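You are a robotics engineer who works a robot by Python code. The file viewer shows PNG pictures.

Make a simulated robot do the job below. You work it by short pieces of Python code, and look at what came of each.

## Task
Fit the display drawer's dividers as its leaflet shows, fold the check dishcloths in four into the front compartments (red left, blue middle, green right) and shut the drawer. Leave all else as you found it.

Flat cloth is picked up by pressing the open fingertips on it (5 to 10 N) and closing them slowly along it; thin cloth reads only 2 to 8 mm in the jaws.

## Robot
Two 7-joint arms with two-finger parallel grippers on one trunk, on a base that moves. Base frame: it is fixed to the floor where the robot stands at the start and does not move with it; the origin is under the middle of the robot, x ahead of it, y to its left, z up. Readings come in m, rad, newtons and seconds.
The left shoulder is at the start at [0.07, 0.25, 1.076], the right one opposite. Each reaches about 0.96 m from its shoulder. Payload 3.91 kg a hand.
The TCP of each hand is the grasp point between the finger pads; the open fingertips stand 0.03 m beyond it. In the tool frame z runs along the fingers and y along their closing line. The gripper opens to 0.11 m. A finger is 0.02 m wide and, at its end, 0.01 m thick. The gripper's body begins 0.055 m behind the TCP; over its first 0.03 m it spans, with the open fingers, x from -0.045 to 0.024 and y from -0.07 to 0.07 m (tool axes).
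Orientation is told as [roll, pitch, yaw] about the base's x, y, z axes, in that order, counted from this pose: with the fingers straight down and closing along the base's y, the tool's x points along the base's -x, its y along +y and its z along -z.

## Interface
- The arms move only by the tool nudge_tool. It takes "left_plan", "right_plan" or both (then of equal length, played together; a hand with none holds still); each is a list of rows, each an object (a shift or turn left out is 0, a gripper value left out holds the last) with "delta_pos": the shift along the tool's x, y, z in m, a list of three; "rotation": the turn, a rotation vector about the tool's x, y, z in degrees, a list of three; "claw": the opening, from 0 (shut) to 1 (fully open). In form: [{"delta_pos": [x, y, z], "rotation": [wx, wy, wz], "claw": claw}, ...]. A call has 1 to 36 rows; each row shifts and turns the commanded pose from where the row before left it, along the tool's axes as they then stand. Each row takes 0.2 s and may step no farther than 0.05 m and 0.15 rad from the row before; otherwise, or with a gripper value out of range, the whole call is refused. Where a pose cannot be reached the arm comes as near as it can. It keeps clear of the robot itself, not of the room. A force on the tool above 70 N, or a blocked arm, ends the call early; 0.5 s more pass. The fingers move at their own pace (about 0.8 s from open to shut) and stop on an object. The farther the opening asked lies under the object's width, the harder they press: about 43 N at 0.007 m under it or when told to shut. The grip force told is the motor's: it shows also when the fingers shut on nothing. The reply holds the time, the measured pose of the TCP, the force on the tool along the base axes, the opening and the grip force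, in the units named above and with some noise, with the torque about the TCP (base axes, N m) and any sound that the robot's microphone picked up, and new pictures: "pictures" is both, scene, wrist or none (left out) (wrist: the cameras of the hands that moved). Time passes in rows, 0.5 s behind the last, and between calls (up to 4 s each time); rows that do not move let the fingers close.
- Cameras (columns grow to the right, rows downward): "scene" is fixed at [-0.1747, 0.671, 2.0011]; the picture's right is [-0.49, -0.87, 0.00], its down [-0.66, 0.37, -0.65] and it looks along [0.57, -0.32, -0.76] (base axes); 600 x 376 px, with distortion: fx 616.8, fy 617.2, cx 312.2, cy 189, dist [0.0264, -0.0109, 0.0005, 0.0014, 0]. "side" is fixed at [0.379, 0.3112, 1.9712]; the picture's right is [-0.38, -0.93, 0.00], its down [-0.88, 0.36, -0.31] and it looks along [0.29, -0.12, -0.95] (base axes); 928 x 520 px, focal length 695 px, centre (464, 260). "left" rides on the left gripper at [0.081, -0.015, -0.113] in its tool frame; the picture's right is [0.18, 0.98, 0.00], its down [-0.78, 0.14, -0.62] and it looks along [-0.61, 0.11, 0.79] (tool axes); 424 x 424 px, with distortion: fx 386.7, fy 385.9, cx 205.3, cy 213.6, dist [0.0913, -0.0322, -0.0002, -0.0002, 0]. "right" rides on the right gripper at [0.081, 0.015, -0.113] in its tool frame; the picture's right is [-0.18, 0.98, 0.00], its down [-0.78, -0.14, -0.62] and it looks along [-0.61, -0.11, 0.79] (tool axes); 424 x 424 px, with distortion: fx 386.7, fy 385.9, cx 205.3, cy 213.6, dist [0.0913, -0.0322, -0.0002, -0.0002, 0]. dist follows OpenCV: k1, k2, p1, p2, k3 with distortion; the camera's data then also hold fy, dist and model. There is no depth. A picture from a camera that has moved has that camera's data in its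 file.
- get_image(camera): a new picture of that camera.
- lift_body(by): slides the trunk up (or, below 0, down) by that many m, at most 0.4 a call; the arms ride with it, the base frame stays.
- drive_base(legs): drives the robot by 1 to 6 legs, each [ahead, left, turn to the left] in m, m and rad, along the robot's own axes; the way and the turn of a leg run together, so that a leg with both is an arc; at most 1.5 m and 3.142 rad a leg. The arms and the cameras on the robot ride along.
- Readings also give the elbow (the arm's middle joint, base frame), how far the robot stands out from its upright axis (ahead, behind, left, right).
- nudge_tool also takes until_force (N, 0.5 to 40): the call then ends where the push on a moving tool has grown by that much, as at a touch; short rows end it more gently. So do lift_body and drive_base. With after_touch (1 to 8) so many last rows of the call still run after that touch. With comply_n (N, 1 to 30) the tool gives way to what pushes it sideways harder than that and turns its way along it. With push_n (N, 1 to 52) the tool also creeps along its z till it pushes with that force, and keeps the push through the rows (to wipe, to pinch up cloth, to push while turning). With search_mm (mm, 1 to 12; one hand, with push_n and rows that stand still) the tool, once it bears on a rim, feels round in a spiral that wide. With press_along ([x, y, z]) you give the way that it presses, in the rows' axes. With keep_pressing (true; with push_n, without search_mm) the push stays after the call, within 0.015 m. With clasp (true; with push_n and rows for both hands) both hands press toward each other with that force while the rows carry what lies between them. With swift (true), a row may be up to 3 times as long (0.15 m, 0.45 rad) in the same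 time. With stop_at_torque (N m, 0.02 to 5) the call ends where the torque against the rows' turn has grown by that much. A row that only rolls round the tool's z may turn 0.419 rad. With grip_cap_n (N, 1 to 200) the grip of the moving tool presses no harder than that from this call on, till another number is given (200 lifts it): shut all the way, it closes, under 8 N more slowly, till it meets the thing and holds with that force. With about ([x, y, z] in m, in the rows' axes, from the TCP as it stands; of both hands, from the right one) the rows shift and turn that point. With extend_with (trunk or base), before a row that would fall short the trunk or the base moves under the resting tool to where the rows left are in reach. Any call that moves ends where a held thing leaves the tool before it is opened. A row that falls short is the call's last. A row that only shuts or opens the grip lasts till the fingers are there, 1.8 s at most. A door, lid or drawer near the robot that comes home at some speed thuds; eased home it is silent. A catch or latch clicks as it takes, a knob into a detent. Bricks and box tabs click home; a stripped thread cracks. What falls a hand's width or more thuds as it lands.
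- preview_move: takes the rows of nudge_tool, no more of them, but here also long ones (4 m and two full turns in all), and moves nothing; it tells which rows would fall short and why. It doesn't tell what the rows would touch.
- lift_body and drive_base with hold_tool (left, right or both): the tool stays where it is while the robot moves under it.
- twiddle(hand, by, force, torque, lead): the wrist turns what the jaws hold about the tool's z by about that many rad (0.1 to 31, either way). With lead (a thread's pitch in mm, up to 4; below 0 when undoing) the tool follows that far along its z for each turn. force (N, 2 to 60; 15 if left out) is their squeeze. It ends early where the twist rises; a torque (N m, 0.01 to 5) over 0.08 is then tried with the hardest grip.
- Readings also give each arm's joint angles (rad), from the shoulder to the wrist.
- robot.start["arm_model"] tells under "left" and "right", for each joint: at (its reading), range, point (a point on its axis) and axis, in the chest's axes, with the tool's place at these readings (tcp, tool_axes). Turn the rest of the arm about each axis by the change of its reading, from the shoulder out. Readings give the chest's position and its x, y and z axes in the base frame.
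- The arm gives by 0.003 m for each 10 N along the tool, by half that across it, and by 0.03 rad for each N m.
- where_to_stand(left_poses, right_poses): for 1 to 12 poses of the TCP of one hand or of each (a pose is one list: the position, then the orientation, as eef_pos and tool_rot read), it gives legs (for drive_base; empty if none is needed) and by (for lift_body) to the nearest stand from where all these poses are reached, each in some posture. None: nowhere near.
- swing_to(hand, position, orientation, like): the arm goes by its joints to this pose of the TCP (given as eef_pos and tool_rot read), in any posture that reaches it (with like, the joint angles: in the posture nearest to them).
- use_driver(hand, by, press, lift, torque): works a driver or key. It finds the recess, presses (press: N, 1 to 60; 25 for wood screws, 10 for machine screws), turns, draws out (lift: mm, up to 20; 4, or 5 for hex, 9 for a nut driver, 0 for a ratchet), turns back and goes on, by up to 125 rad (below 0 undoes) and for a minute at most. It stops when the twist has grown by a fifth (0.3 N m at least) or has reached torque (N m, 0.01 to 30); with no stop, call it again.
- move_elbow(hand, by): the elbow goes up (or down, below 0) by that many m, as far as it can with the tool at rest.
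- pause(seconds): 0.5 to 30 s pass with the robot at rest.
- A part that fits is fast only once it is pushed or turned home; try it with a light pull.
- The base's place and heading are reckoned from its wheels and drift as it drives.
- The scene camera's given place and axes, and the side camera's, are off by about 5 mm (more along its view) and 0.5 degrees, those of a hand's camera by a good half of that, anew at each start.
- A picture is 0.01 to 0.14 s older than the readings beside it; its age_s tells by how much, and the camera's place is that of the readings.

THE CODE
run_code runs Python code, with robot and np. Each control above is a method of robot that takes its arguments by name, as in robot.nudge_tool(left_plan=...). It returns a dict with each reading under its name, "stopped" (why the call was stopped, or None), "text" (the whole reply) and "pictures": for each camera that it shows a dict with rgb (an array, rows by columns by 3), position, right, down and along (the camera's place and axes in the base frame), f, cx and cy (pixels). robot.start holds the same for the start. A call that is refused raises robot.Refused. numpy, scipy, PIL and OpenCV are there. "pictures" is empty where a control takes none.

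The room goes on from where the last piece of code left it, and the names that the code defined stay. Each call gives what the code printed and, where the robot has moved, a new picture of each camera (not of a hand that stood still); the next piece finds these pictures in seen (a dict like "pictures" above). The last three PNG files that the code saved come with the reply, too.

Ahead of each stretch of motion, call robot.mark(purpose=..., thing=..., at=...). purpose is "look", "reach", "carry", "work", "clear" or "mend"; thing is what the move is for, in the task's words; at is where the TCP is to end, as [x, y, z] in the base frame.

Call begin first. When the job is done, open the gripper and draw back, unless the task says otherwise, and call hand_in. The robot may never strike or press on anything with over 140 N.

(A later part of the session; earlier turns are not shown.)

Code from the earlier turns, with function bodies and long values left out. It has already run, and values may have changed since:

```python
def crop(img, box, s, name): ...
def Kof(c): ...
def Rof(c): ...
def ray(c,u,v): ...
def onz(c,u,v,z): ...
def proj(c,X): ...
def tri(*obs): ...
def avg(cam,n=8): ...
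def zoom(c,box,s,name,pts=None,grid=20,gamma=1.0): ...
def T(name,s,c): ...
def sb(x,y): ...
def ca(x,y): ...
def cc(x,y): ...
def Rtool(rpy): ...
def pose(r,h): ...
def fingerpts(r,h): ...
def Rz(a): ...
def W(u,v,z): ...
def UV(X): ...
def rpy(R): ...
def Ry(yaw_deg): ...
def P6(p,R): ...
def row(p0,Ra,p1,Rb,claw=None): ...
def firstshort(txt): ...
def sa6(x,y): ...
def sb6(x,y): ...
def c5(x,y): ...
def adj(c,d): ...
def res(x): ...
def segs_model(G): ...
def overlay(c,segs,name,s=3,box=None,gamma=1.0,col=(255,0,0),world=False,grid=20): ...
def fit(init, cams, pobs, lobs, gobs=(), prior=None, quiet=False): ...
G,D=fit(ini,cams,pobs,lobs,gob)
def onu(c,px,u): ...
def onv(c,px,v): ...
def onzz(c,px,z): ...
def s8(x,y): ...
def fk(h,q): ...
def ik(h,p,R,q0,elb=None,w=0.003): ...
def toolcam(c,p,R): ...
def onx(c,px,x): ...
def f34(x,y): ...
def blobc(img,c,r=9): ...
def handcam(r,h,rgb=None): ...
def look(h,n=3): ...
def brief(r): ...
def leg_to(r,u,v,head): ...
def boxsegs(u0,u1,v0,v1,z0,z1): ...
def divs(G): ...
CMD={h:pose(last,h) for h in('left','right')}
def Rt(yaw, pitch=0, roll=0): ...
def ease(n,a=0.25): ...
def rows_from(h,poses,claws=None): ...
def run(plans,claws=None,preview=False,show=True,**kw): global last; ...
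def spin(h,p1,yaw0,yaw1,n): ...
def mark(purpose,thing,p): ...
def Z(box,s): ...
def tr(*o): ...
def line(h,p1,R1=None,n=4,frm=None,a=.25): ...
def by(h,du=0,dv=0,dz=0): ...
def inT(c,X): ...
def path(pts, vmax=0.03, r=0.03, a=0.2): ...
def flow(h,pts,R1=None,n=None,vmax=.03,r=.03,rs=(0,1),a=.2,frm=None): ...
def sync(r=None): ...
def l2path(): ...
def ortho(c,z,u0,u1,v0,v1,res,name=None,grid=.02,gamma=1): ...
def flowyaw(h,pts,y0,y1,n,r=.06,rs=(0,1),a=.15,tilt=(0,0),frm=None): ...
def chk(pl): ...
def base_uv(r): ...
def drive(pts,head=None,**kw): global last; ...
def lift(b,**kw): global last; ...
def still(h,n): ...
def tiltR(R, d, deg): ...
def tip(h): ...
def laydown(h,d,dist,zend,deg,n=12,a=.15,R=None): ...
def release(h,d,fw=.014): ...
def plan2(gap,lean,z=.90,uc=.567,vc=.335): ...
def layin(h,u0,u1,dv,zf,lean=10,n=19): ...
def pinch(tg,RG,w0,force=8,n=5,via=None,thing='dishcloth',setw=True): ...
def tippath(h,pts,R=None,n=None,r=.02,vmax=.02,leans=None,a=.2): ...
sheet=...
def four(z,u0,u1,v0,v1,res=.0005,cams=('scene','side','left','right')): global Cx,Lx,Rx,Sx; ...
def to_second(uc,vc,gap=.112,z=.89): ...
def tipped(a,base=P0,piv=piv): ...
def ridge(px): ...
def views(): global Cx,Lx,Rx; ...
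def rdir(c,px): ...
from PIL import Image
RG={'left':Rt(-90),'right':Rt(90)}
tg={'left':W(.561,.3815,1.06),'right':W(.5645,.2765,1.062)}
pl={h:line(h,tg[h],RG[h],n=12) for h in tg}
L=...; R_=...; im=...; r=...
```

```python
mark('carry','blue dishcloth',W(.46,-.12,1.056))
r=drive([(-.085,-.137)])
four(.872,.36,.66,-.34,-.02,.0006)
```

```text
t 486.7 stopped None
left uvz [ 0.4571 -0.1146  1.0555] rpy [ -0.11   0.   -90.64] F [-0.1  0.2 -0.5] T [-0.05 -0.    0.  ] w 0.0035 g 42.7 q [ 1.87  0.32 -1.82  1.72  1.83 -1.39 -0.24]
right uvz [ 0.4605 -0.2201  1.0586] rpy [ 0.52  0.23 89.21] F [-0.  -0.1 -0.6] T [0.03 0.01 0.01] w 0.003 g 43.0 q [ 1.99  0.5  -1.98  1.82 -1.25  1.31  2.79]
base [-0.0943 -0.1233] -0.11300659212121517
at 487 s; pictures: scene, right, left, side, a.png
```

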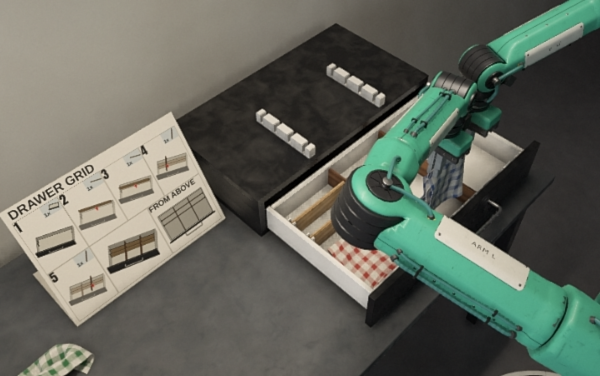

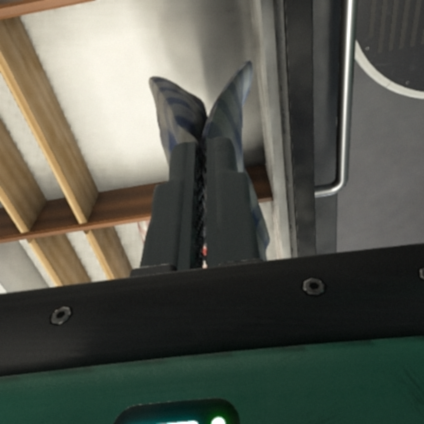

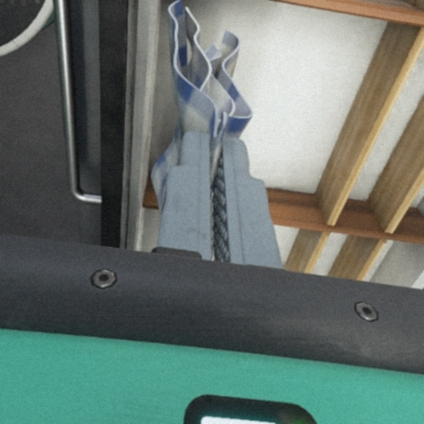

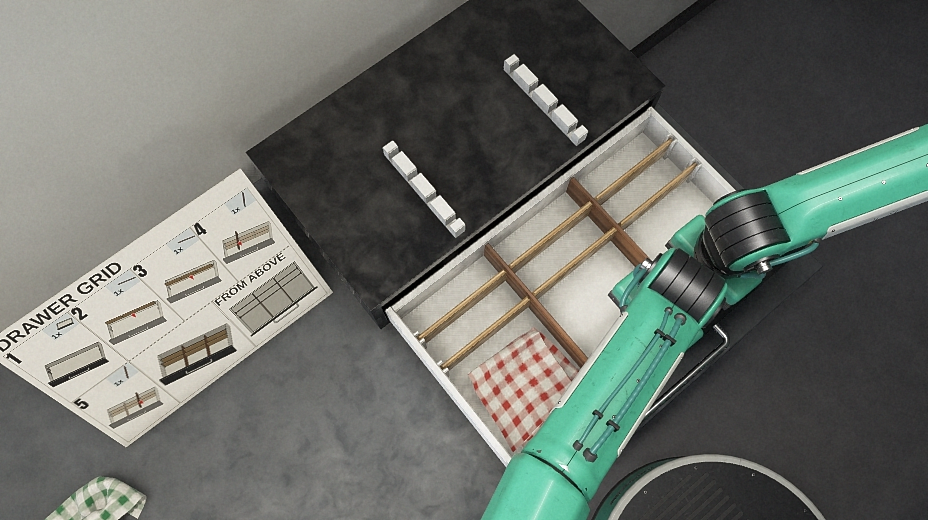

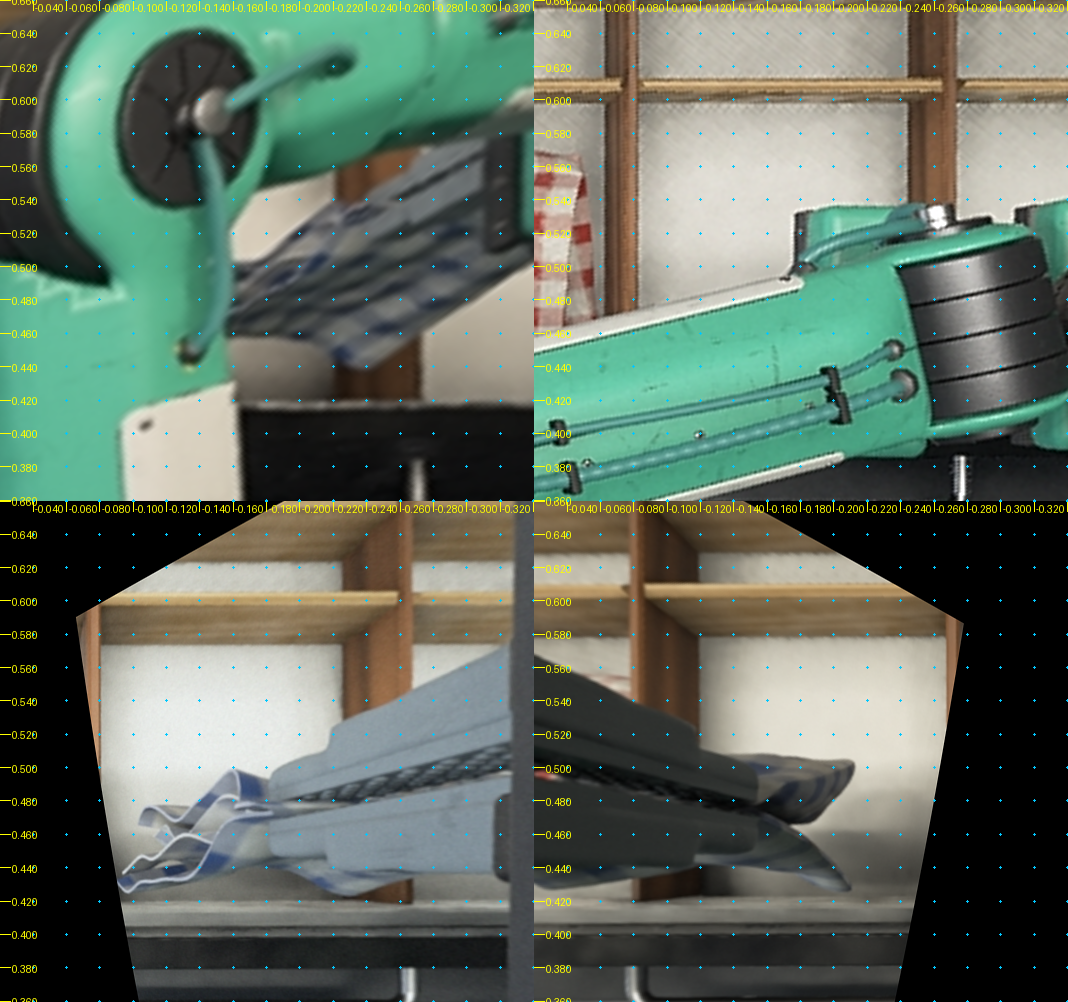

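```python
sync(); RG={'left':Rt(-90),'right':Rt(90)}
pl={'left':layin('left',.424,.553,-.004,.808),'right':layin('right',.428,.557,-.004,.810)}
chk(pl)
r=run(pl,preview=True)
if 'every row is in reach' in r['text']:
    mark('carry','blue dishcloth',pl['left'][-1][0])
    r=run(pl,{h:[0]*19 for h in pl})
    L=look('left',4); R_=look('right',4)
    im=np.hstack([L['rgb'],R_['rgb']])
    Image.fromarray(im).resize((1696,848),Image.LANCZOS).save('lr.png')
```

```text
left 19 max step 0.0167 1.36 (8.59)
right 19 max step 0.0168 1.38 (8.59)
every row is in reach
t 491.7 stopped None
left uvz [ 0.5587 -0.1196  0.8518] rpy [-10.08  -0.11 -89.9 ] F [-0.1 -0.3  1.9] T [-0.01 -0.01  0.  ] w 0.0035 g 43.1 q [ 1.49  0.13 -1.91  1.11  1.81 -1.32 -0.64]
right uvz [ 0.5623 -0.225   0.8537] rpy [ 9.63 -0.23 90.3 ] F [-0.  -0.4  1.4] T [ 0.05 -0.04  0.  ] w 0.003 g 42.6 q [ 1.58  0.3  -2.04  1.25 -1.27  1.24  2.42]
{"left joints allow a turn about the tool's z of": [2.269, -2.443], "right joints allow a turn about the tool's z of": [0.698, -2.793]}
at 492 s; pictures: scene, right, left, side, lr.png
```

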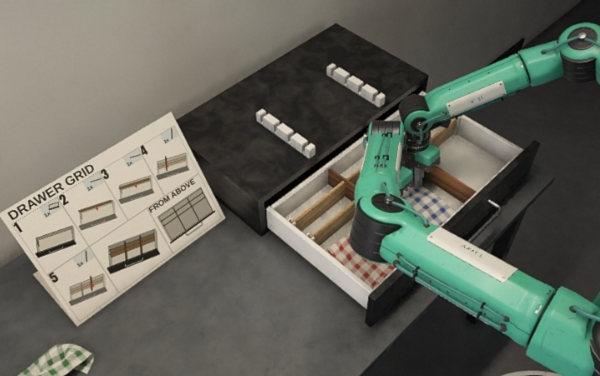

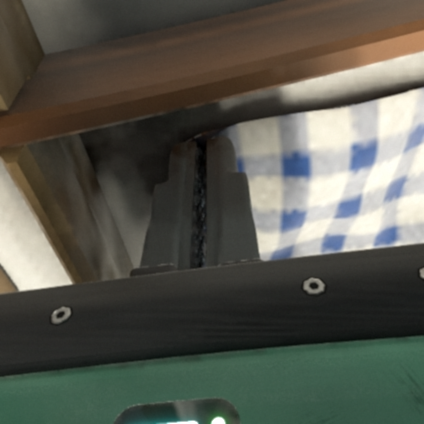

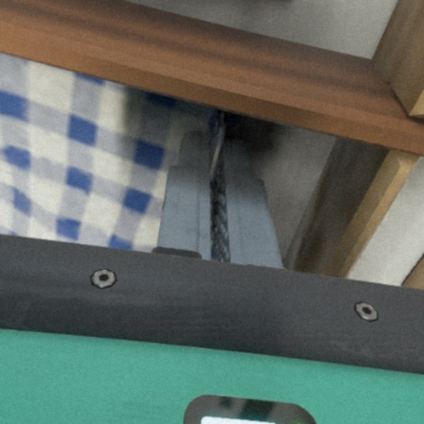

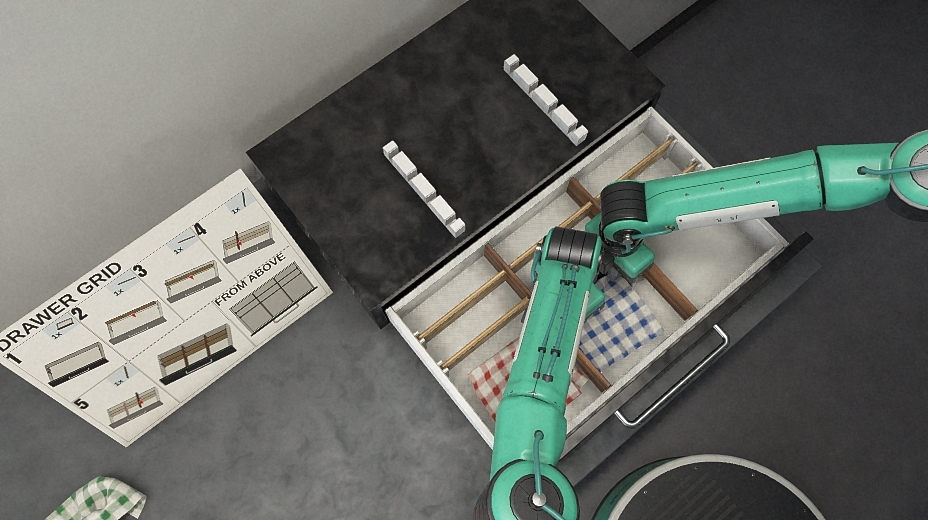

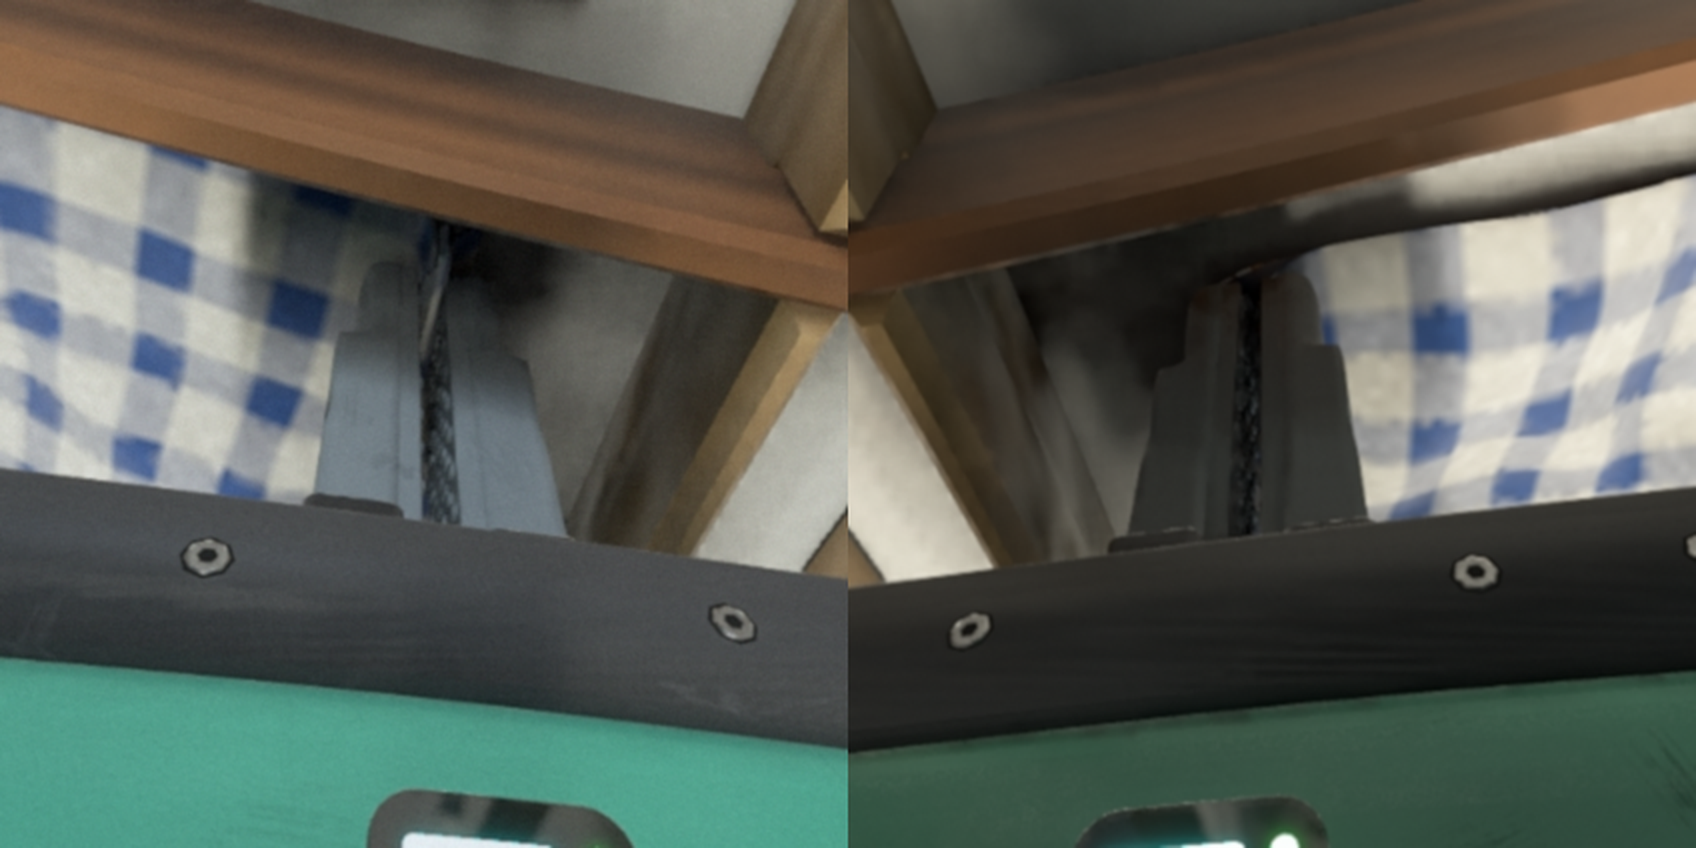

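```python
pl={}
for h in('left','right'):
    p,R=CMD[h]
    a=[(p,R),(p,R),(p+W(.003,0,.006),R),(p+W(.006,0,.016),R)]
    pl[h]=a+flow(h,[p+W(.006,0,.06),p+W(-.01,.03 if h=='left' else -.03,.20)],RG[h],n=10,frm=a[-1],rs=(.3,1))
cl={h:[.014/.11,.02/.11]+[None]*12 for h in pl}
chk(pl)
r=run(pl,preview=True)
if 'every row is in reach' in r['text']:
    mark('clear','blue dishcloth',pl['left'][-1][0])
    r=run(pl,cl)
    four(.815,.38,.64,-.32,-.02,.0005)
```

```text
left 14 max step 0.0235 1.79 (8.59)
right 14 max step 0.0235 1.79 (8.59)
every row is in reach
t 495.2 stopped None
left uvz [ 0.5485 -0.0901  1.0517] rpy [  0.11   0.11 -89.9 ] F [-0.1  0.   0.1] T [-0.01 -0.02  0.  ] w 0.0195 g 0.1 q [ 1.82  0.3  -1.83  1.44  1.83 -1.42 -0.48]
right uvz [ 0.5525 -0.2555  1.0532] rpy [-0.11 -0.23 90.01] F [ 0.1 -0.3 -0.9] T [ 0.04 -0.    0.  ] w 0.02 g 0.1 q [ 1.92  0.48 -1.98  1.54 -1.25  1.35  2.53]
{"left joints allow a turn about the tool's z of": [2.443, -3.84], "right joints allow a turn about the tool's z of": [0.524, -5.585]}
at 495 s; pictures: scene, right, left, side, a.png
```

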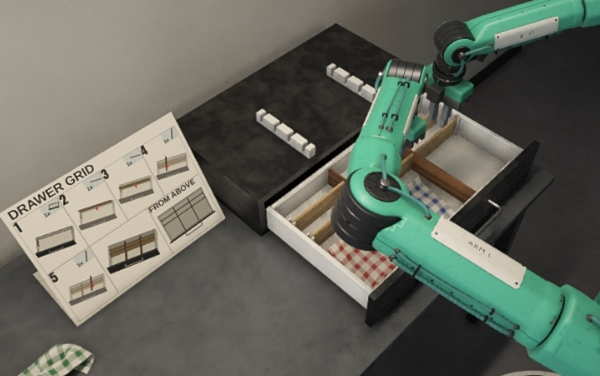

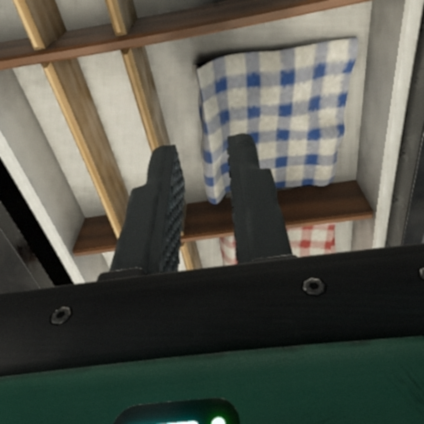

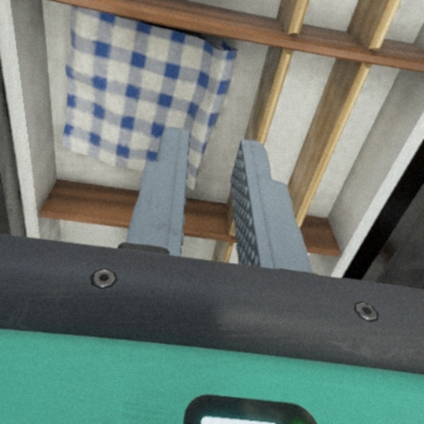

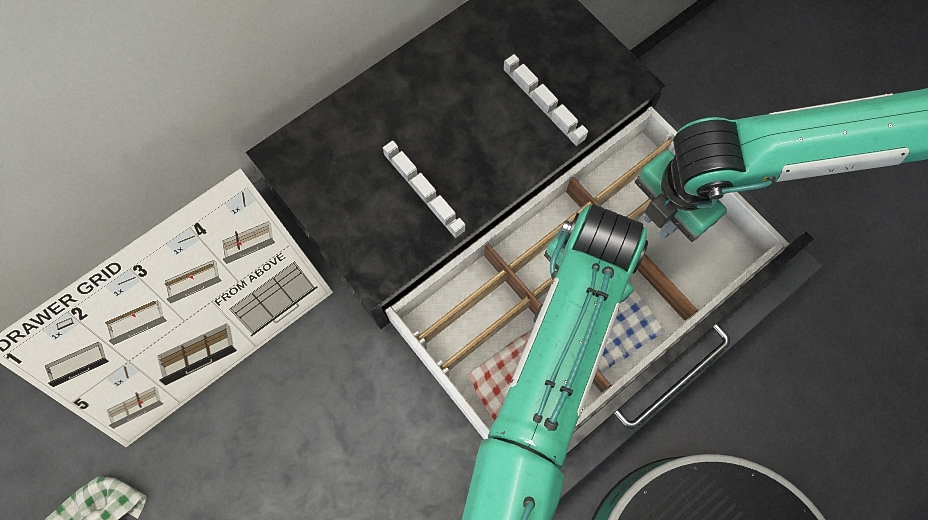

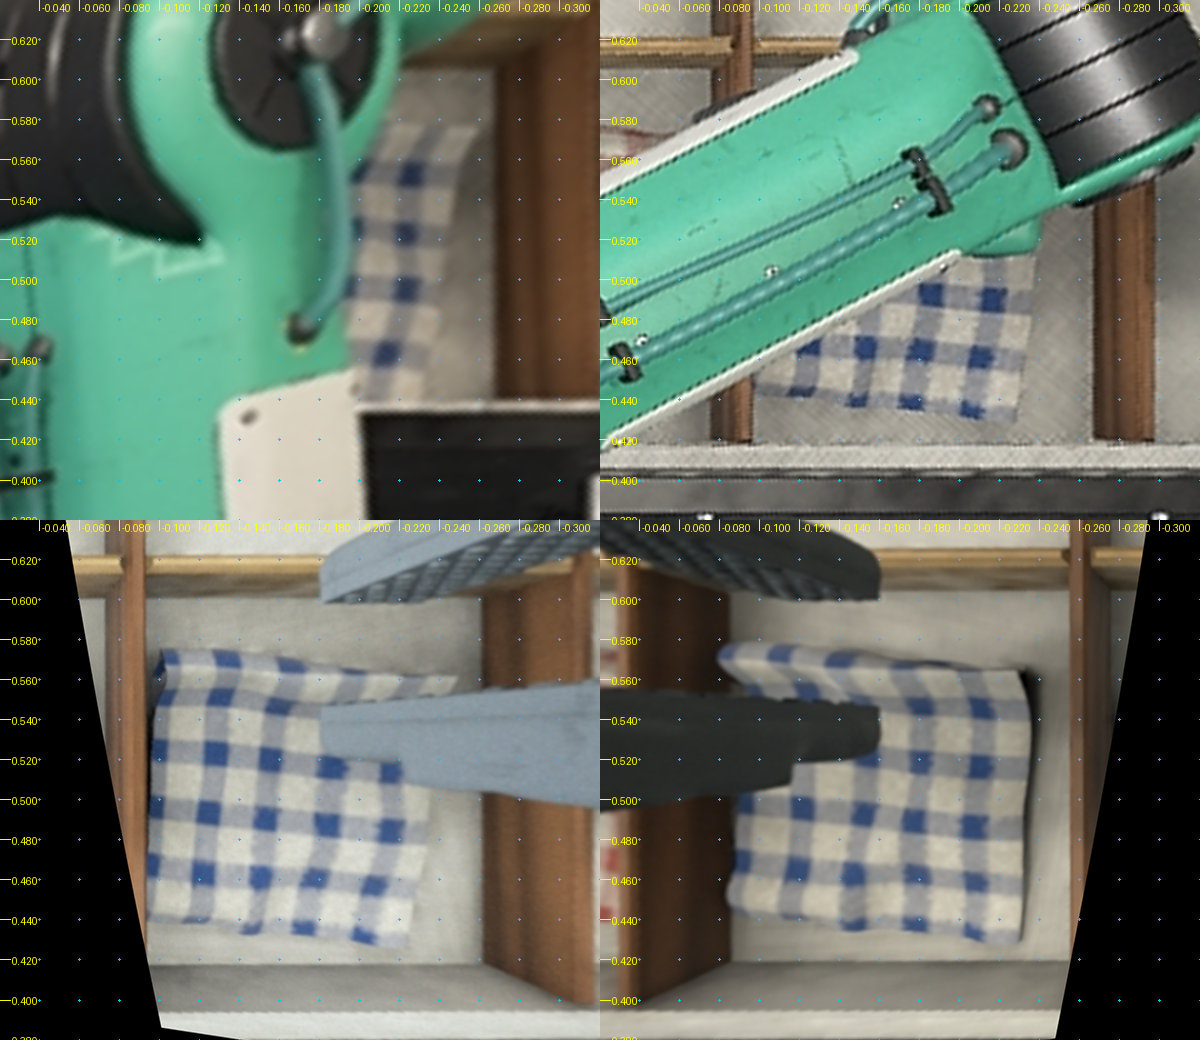

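```python
Cx=adj(avg('scene',8),D['C']); Sx=adj(avg('side',8),D['S'])
ims=[]
for c in (Cx,Sx):
    ortho(c,.795,.62,.92,.56,.92,.0005,'a.png',grid=.02); ims.append(Image.open('a.png').copy())
sheet(ims,'a.png')
import glob,os
print([ (f) for f in sorted(glob.glob('*.png'),key=os.path.getmtime)])
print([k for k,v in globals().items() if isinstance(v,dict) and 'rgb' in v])
for k,v in list(globals().items()):
    if isinstance(v,dict) and 'rgb' in v and v['rgb'].shape[0]==424: print(k,UV(v['position']),np.round(UV(v['along']),2))
```

```text
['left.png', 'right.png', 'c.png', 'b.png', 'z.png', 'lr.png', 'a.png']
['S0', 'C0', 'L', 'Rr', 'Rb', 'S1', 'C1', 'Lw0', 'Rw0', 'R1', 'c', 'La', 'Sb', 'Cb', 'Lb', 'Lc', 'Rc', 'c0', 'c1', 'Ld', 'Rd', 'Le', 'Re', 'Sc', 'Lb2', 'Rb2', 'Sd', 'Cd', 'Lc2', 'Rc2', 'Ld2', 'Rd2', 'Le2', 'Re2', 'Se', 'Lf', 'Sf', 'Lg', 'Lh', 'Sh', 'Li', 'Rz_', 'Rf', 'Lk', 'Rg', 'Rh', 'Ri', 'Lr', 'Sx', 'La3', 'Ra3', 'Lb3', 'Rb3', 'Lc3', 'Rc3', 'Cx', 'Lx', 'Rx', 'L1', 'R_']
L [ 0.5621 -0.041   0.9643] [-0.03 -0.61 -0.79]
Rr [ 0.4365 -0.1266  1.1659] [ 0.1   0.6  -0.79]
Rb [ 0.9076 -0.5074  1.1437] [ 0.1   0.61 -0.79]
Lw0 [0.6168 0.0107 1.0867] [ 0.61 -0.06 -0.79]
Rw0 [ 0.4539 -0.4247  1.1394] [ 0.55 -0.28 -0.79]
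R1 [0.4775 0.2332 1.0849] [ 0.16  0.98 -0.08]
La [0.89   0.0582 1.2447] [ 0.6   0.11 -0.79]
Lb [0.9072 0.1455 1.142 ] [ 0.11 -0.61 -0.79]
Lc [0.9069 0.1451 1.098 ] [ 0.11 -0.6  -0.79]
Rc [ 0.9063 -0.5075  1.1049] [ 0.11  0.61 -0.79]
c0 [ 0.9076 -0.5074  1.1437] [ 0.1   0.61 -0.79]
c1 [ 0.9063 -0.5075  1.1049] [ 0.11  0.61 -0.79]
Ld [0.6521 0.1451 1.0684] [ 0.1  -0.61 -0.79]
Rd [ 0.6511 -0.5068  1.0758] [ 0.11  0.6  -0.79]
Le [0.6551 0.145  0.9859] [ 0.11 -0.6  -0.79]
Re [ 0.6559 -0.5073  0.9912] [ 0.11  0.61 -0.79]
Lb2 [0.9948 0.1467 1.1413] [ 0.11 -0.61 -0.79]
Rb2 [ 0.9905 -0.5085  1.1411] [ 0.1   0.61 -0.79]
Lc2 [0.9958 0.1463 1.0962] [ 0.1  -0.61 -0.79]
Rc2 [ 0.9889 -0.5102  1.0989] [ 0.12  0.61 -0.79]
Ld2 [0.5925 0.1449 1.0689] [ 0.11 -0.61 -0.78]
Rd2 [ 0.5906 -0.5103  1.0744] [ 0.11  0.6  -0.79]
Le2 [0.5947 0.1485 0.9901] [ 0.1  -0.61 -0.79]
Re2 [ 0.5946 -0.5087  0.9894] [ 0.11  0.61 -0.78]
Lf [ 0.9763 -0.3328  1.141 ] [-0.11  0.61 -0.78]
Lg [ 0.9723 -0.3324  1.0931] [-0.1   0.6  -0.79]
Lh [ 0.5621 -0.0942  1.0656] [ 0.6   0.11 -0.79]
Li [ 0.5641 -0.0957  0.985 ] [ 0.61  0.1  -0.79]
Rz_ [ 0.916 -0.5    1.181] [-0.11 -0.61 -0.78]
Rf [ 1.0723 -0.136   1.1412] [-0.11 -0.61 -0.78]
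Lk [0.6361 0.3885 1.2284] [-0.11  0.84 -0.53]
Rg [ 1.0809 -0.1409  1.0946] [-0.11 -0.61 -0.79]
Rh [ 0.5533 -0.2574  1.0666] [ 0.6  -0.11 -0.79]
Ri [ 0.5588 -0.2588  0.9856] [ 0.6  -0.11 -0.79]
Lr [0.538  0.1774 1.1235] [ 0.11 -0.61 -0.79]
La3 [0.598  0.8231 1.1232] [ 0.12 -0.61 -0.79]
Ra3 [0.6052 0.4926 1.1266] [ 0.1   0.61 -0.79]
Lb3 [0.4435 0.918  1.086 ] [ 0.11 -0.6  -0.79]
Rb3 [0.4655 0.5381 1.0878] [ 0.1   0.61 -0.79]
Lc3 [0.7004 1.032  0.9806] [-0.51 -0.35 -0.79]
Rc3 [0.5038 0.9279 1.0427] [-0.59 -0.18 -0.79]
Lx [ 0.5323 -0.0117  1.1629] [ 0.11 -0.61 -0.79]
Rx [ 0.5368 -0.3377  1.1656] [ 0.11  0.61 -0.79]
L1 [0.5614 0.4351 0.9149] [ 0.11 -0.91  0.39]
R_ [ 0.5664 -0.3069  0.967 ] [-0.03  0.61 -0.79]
at 495 s; pictures: a.png
```

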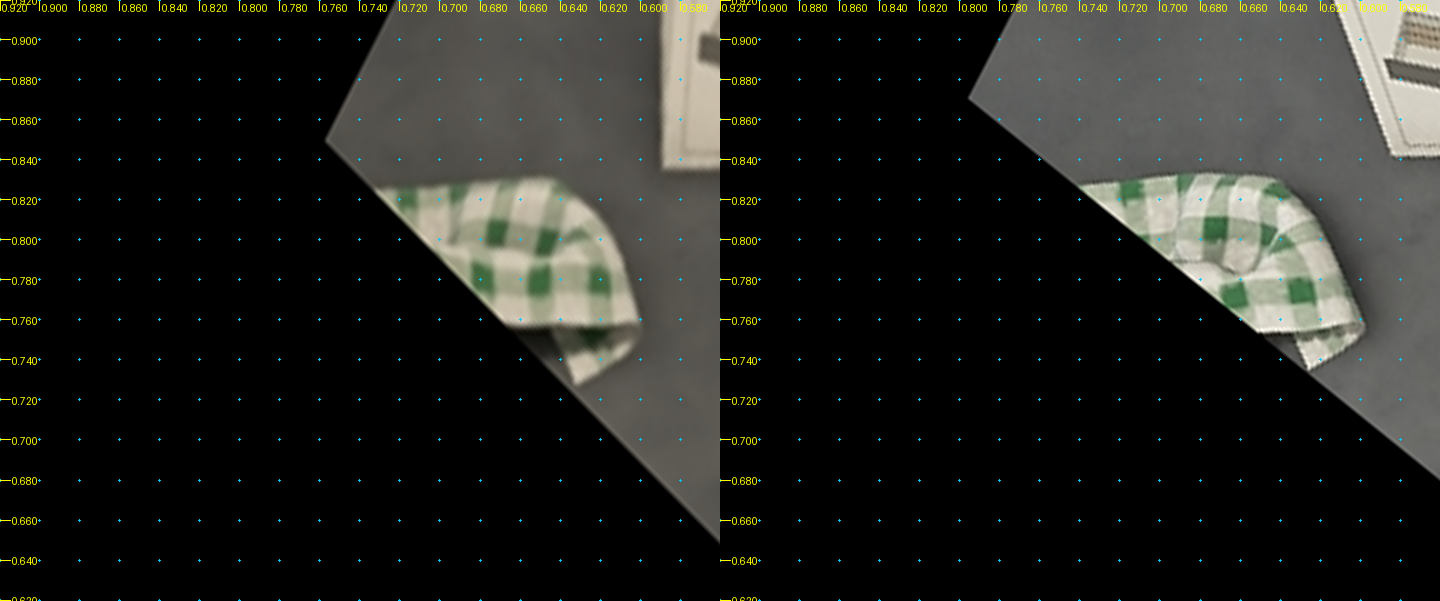

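```python
ims=[]
for k in ['Lk','La3','Ra3','Lb3','Rb3','Lc3']:
    c=globals()[k]
    ortho(c,.795,.62,.92,.56,.92,.0006,'a.png',grid=.02); ims.append(Image.open('a.png').copy())
w,h_=ims[0].size
S=Image.new('RGB',(w*3,h_*2))
for i,im in enumerate(ims): S.paste(im,((i%3)*w,(i//3)*h_))
S.save('a.png')
```

```text
at 495 s; pictures: a.png
```

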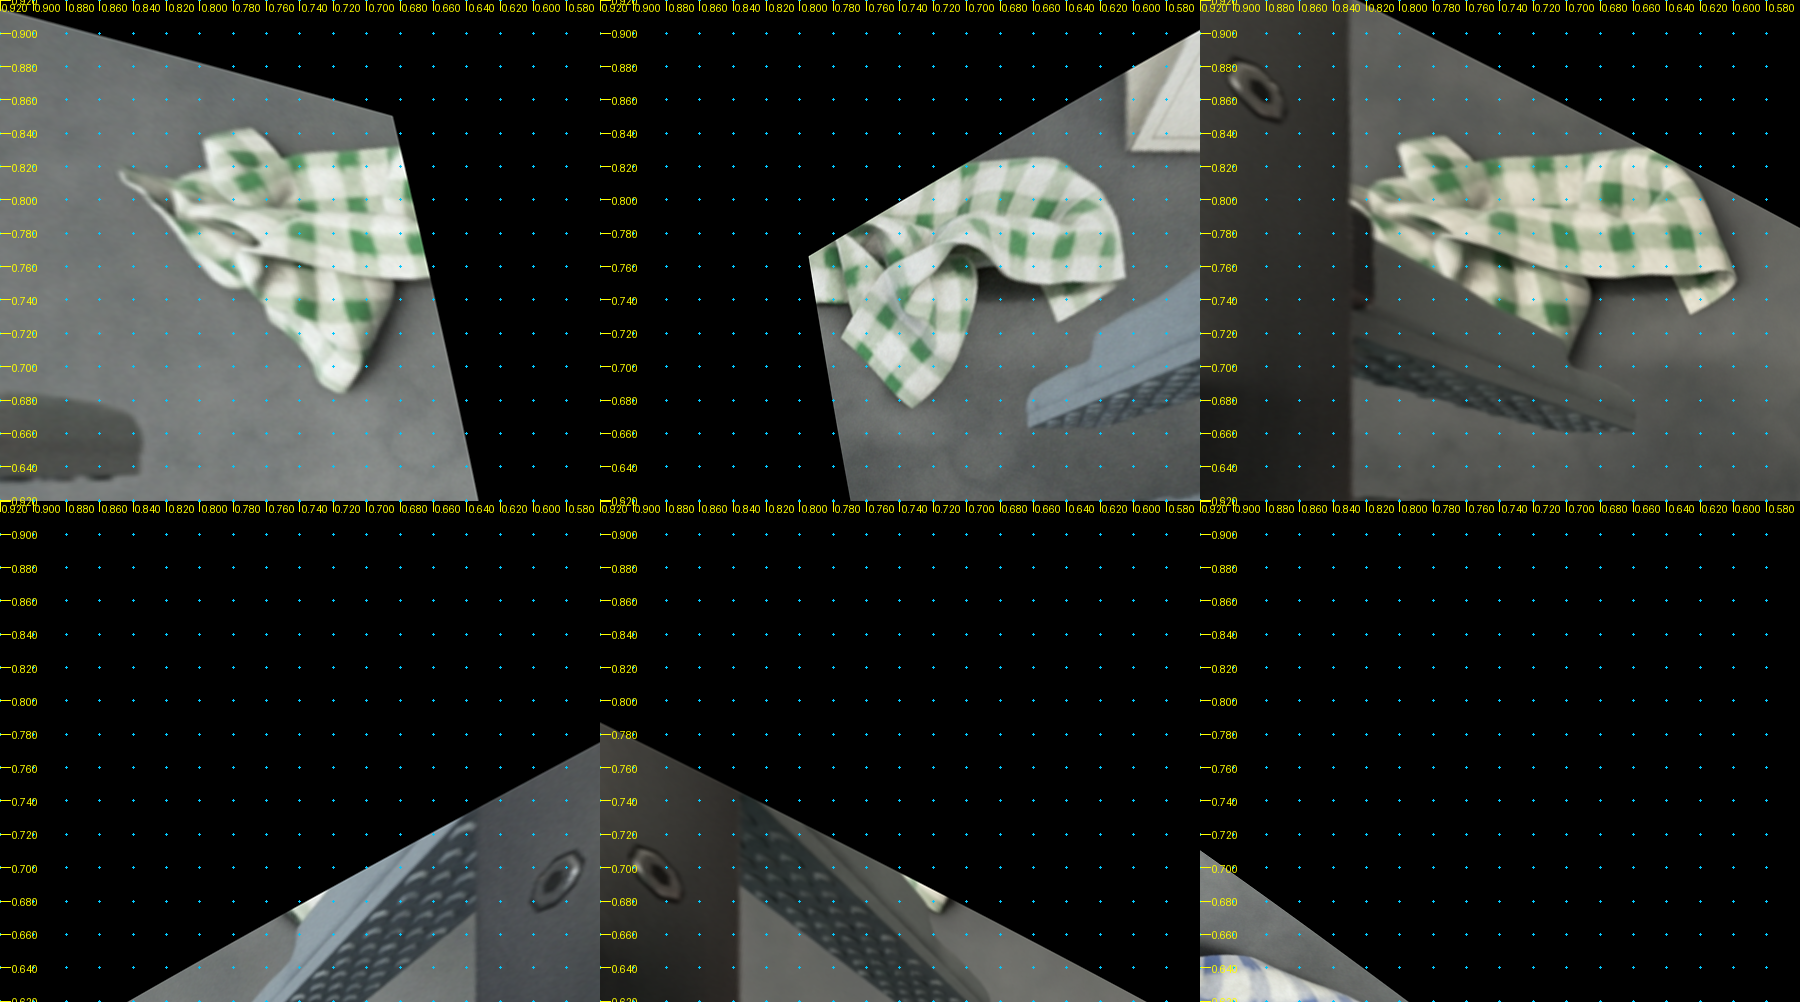

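```python
mark('reach','green dishcloth',W(.69,.80,1.05))
r=drive([(.05,.77)])
Lx=look('left',5); Rx=look('right',5)
ims=[]
for c in (Lx,Rx):
    ortho(c,.795,.62,.92,.56,.92,.0004,'a.png',grid=.02); ims.append(Image.open('a.png').copy())
sheet(ims,'a.png')
```

```text
t 500.1 stopped None
left uvz [0.6913 0.8065 1.0517] rpy [  0.11   0.11 -89.9 ] F [ 0.   0.  -0.3] T [-0.01 -0.01 -0.01] w 0.0195 g 0.1 q [ 1.82  0.3  -1.83  1.44  1.83 -1.42 -0.48]
right uvz [0.6949 0.6408 1.0539] rpy [-0.11 -0.23 89.9 ] F [-0.3 -0.3 -0.7] T [ 0.03 -0.05  0.  ] w 0.02 g 0.0 q [ 1.92  0.48 -1.98  1.54 -1.25  1.35  2.53]
base [0.0505 0.7742] -0.17030237163429754
at 500 s; pictures: scene, right, left, side, a.png
```

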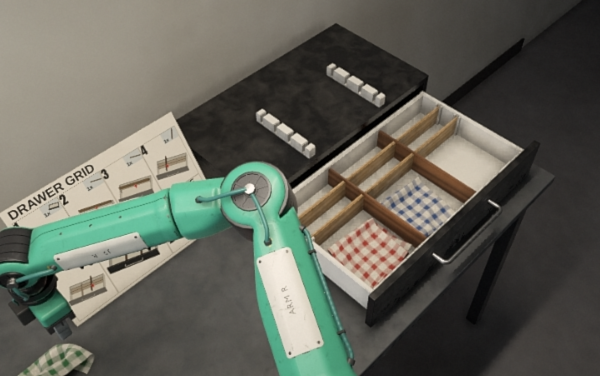

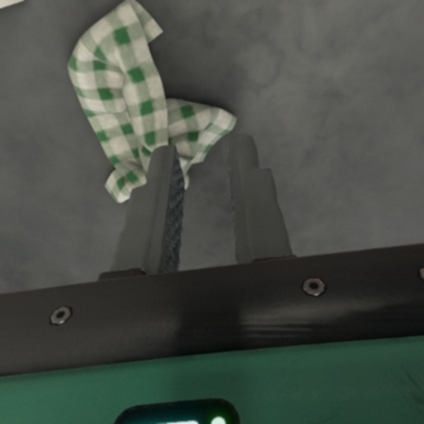

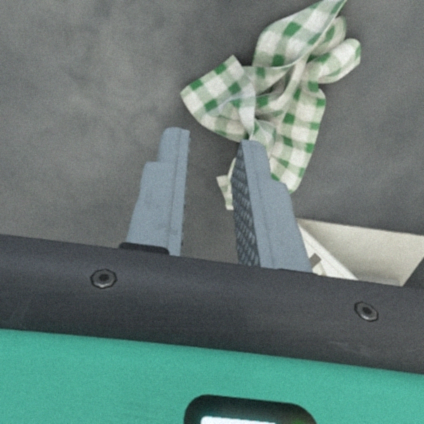

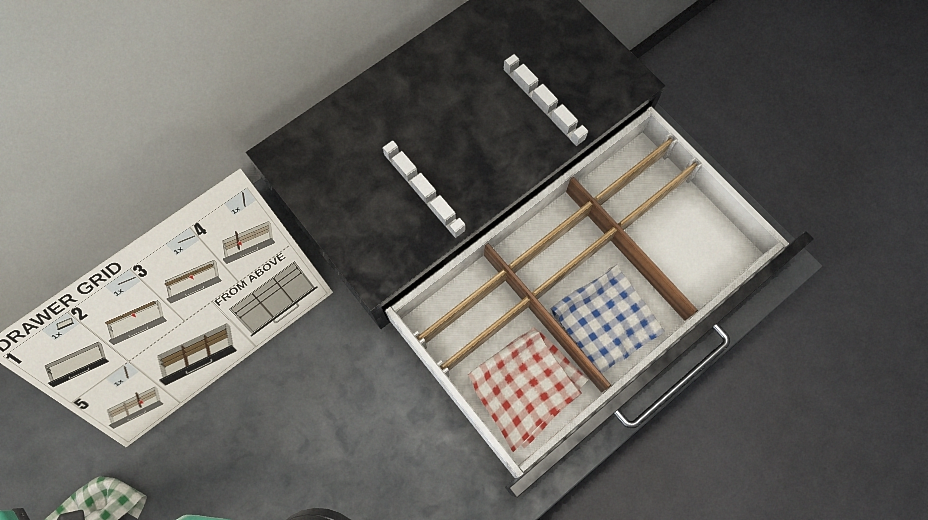

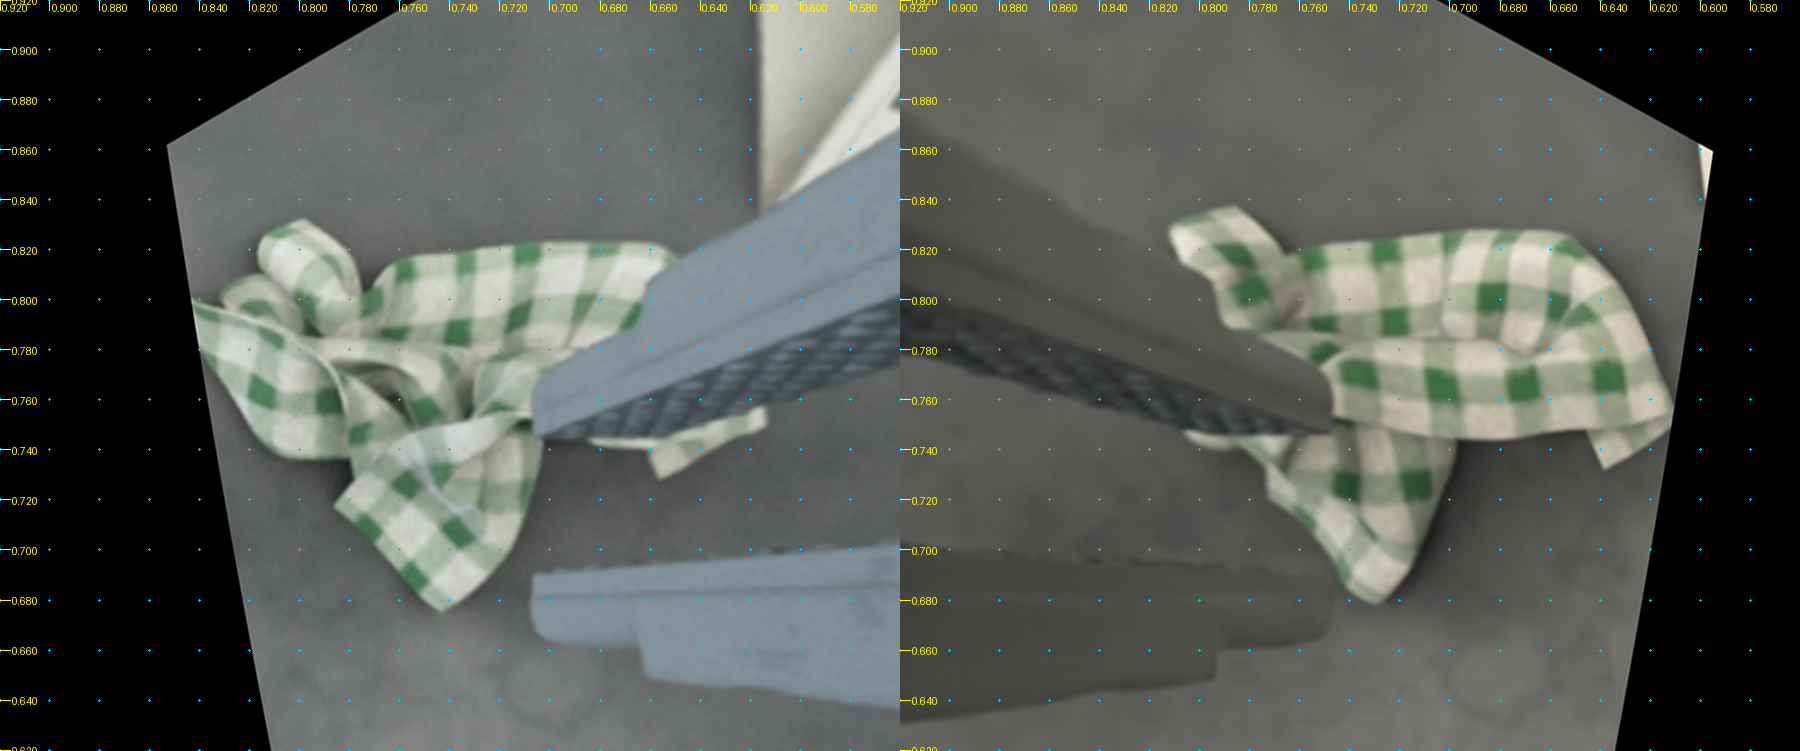

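```python
Lg1=look('left',10); Rg1=look('right',10)
zoom(Lg1,(160,0,380,220),4.5,'b.png',gamma=1.1); zoom(Rg1,(50,0,270,220),4.5,'c.png',gamma=.9)
sheet([Image.open('b.png').copy(),Image.open('c.png').copy()],'a.png')
os.remove('b.png'); os.remove('c.png')
```

```text
at 500 s; pictures: a.png
```

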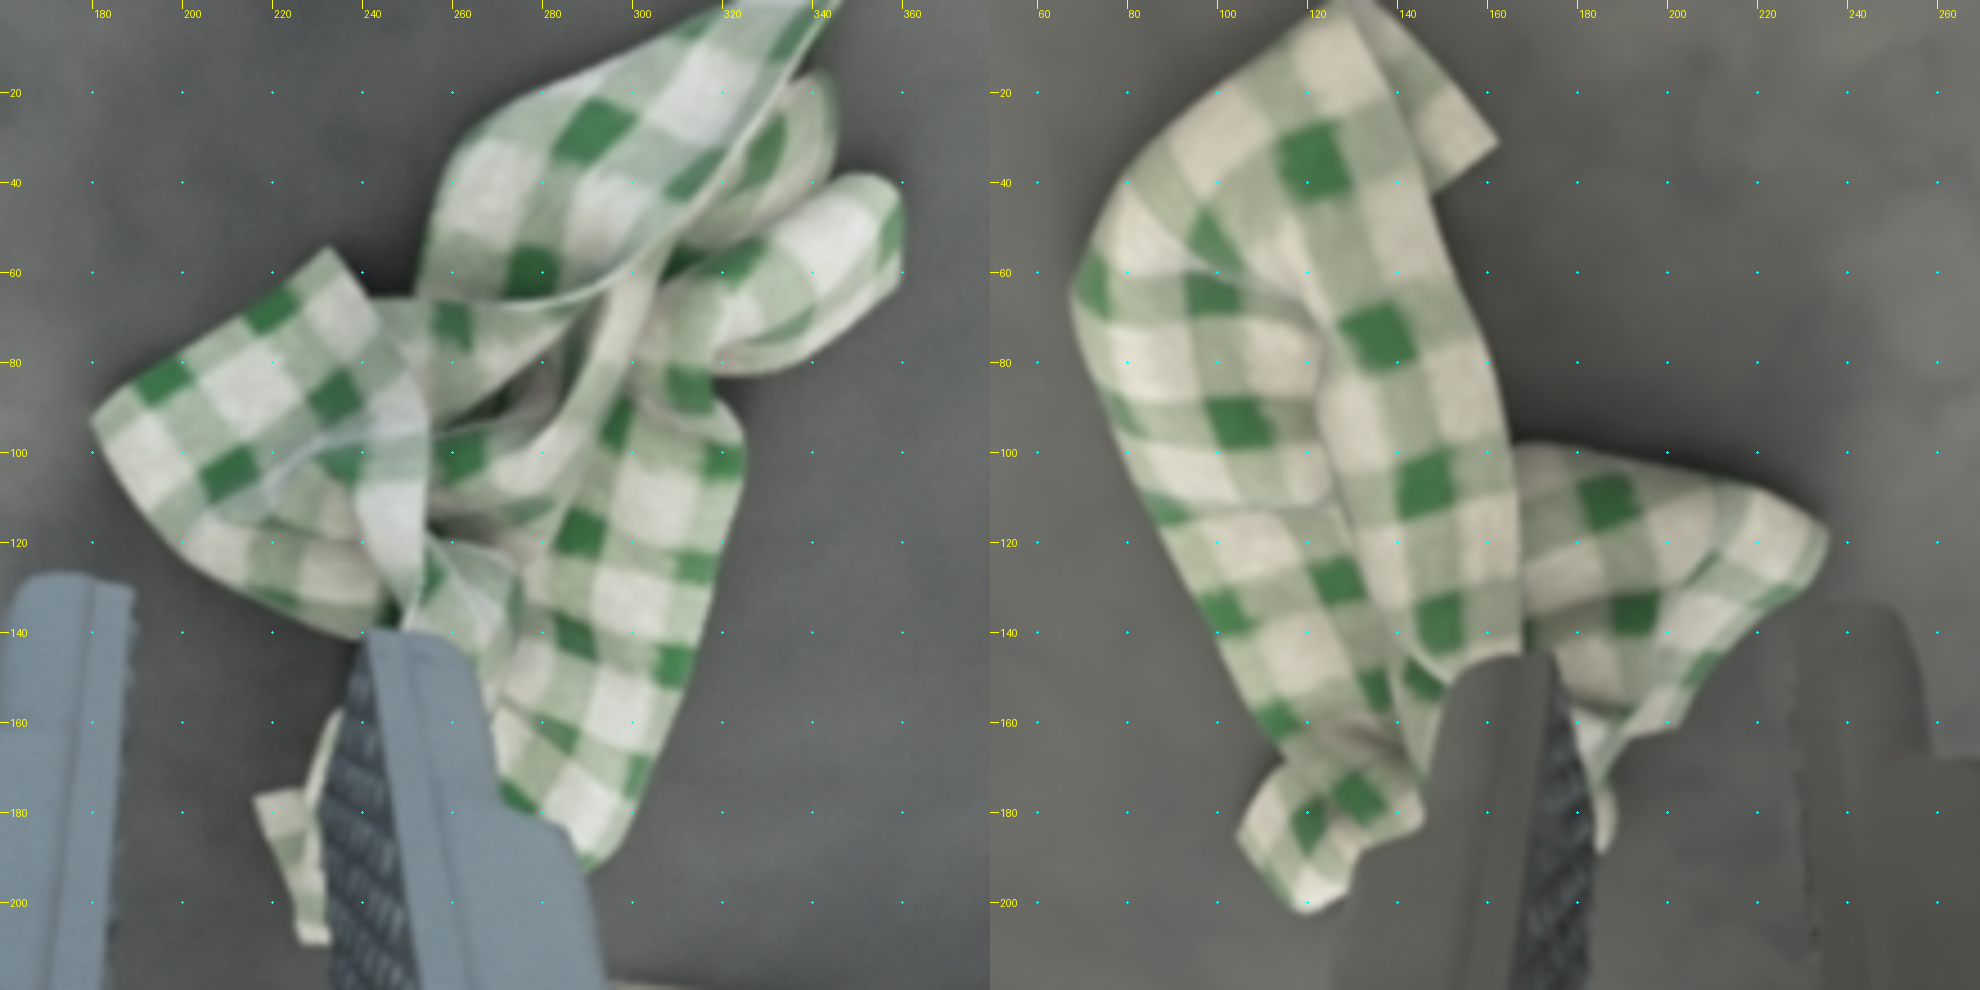

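```python
for n_,a,b in [('A',(216,177),(162.5,31)),('B',(232.5,54.5),(203,161)),('vert',(180,93),(236,118)),('g1',(219.5,68),(208,149)),('g2',(195,85),(225,132)),('g4',(210.5,105),(208,125)),('Afold',(226,209),(132,-2))]:
    print(n_,tr((Lg1,a),(Rg1,b)))
for k,box in (('La3',None),('Lk',None),('Ra3',None)):
    c=globals()[k]; zoom(c,(0,0,424,424),1.5,k+'.png')
sheet([Image.open(k+'.png').copy() for k in('La3','Lk','Ra3')],'a.png')
for k in('La3','Lk','Ra3'): os.remove(k+'.png')
```

```text
A (array([0.7336, 0.6429, 0.7743]), [0.0018, 0.0018])
B (array([0.7208, 0.7822, 0.7788]), [0.0012, 0.0012])
vert (array([0.6771, 0.7369, 0.7784]), [0.0012, 0.0012])
g1 (array([0.7119, 0.768 , 0.7787]), [0.0018, 0.0018])
g2 (array([0.6906, 0.749 , 0.7823]), [0.0013, 0.0013])
g4 (array([0.7078, 0.7346, 0.7892]), [0.0003, 0.0003])
Afold (array([0.7512, 0.6108, 0.7913]), [0.001, 0.001])
at 500 s; pictures: a.png
```

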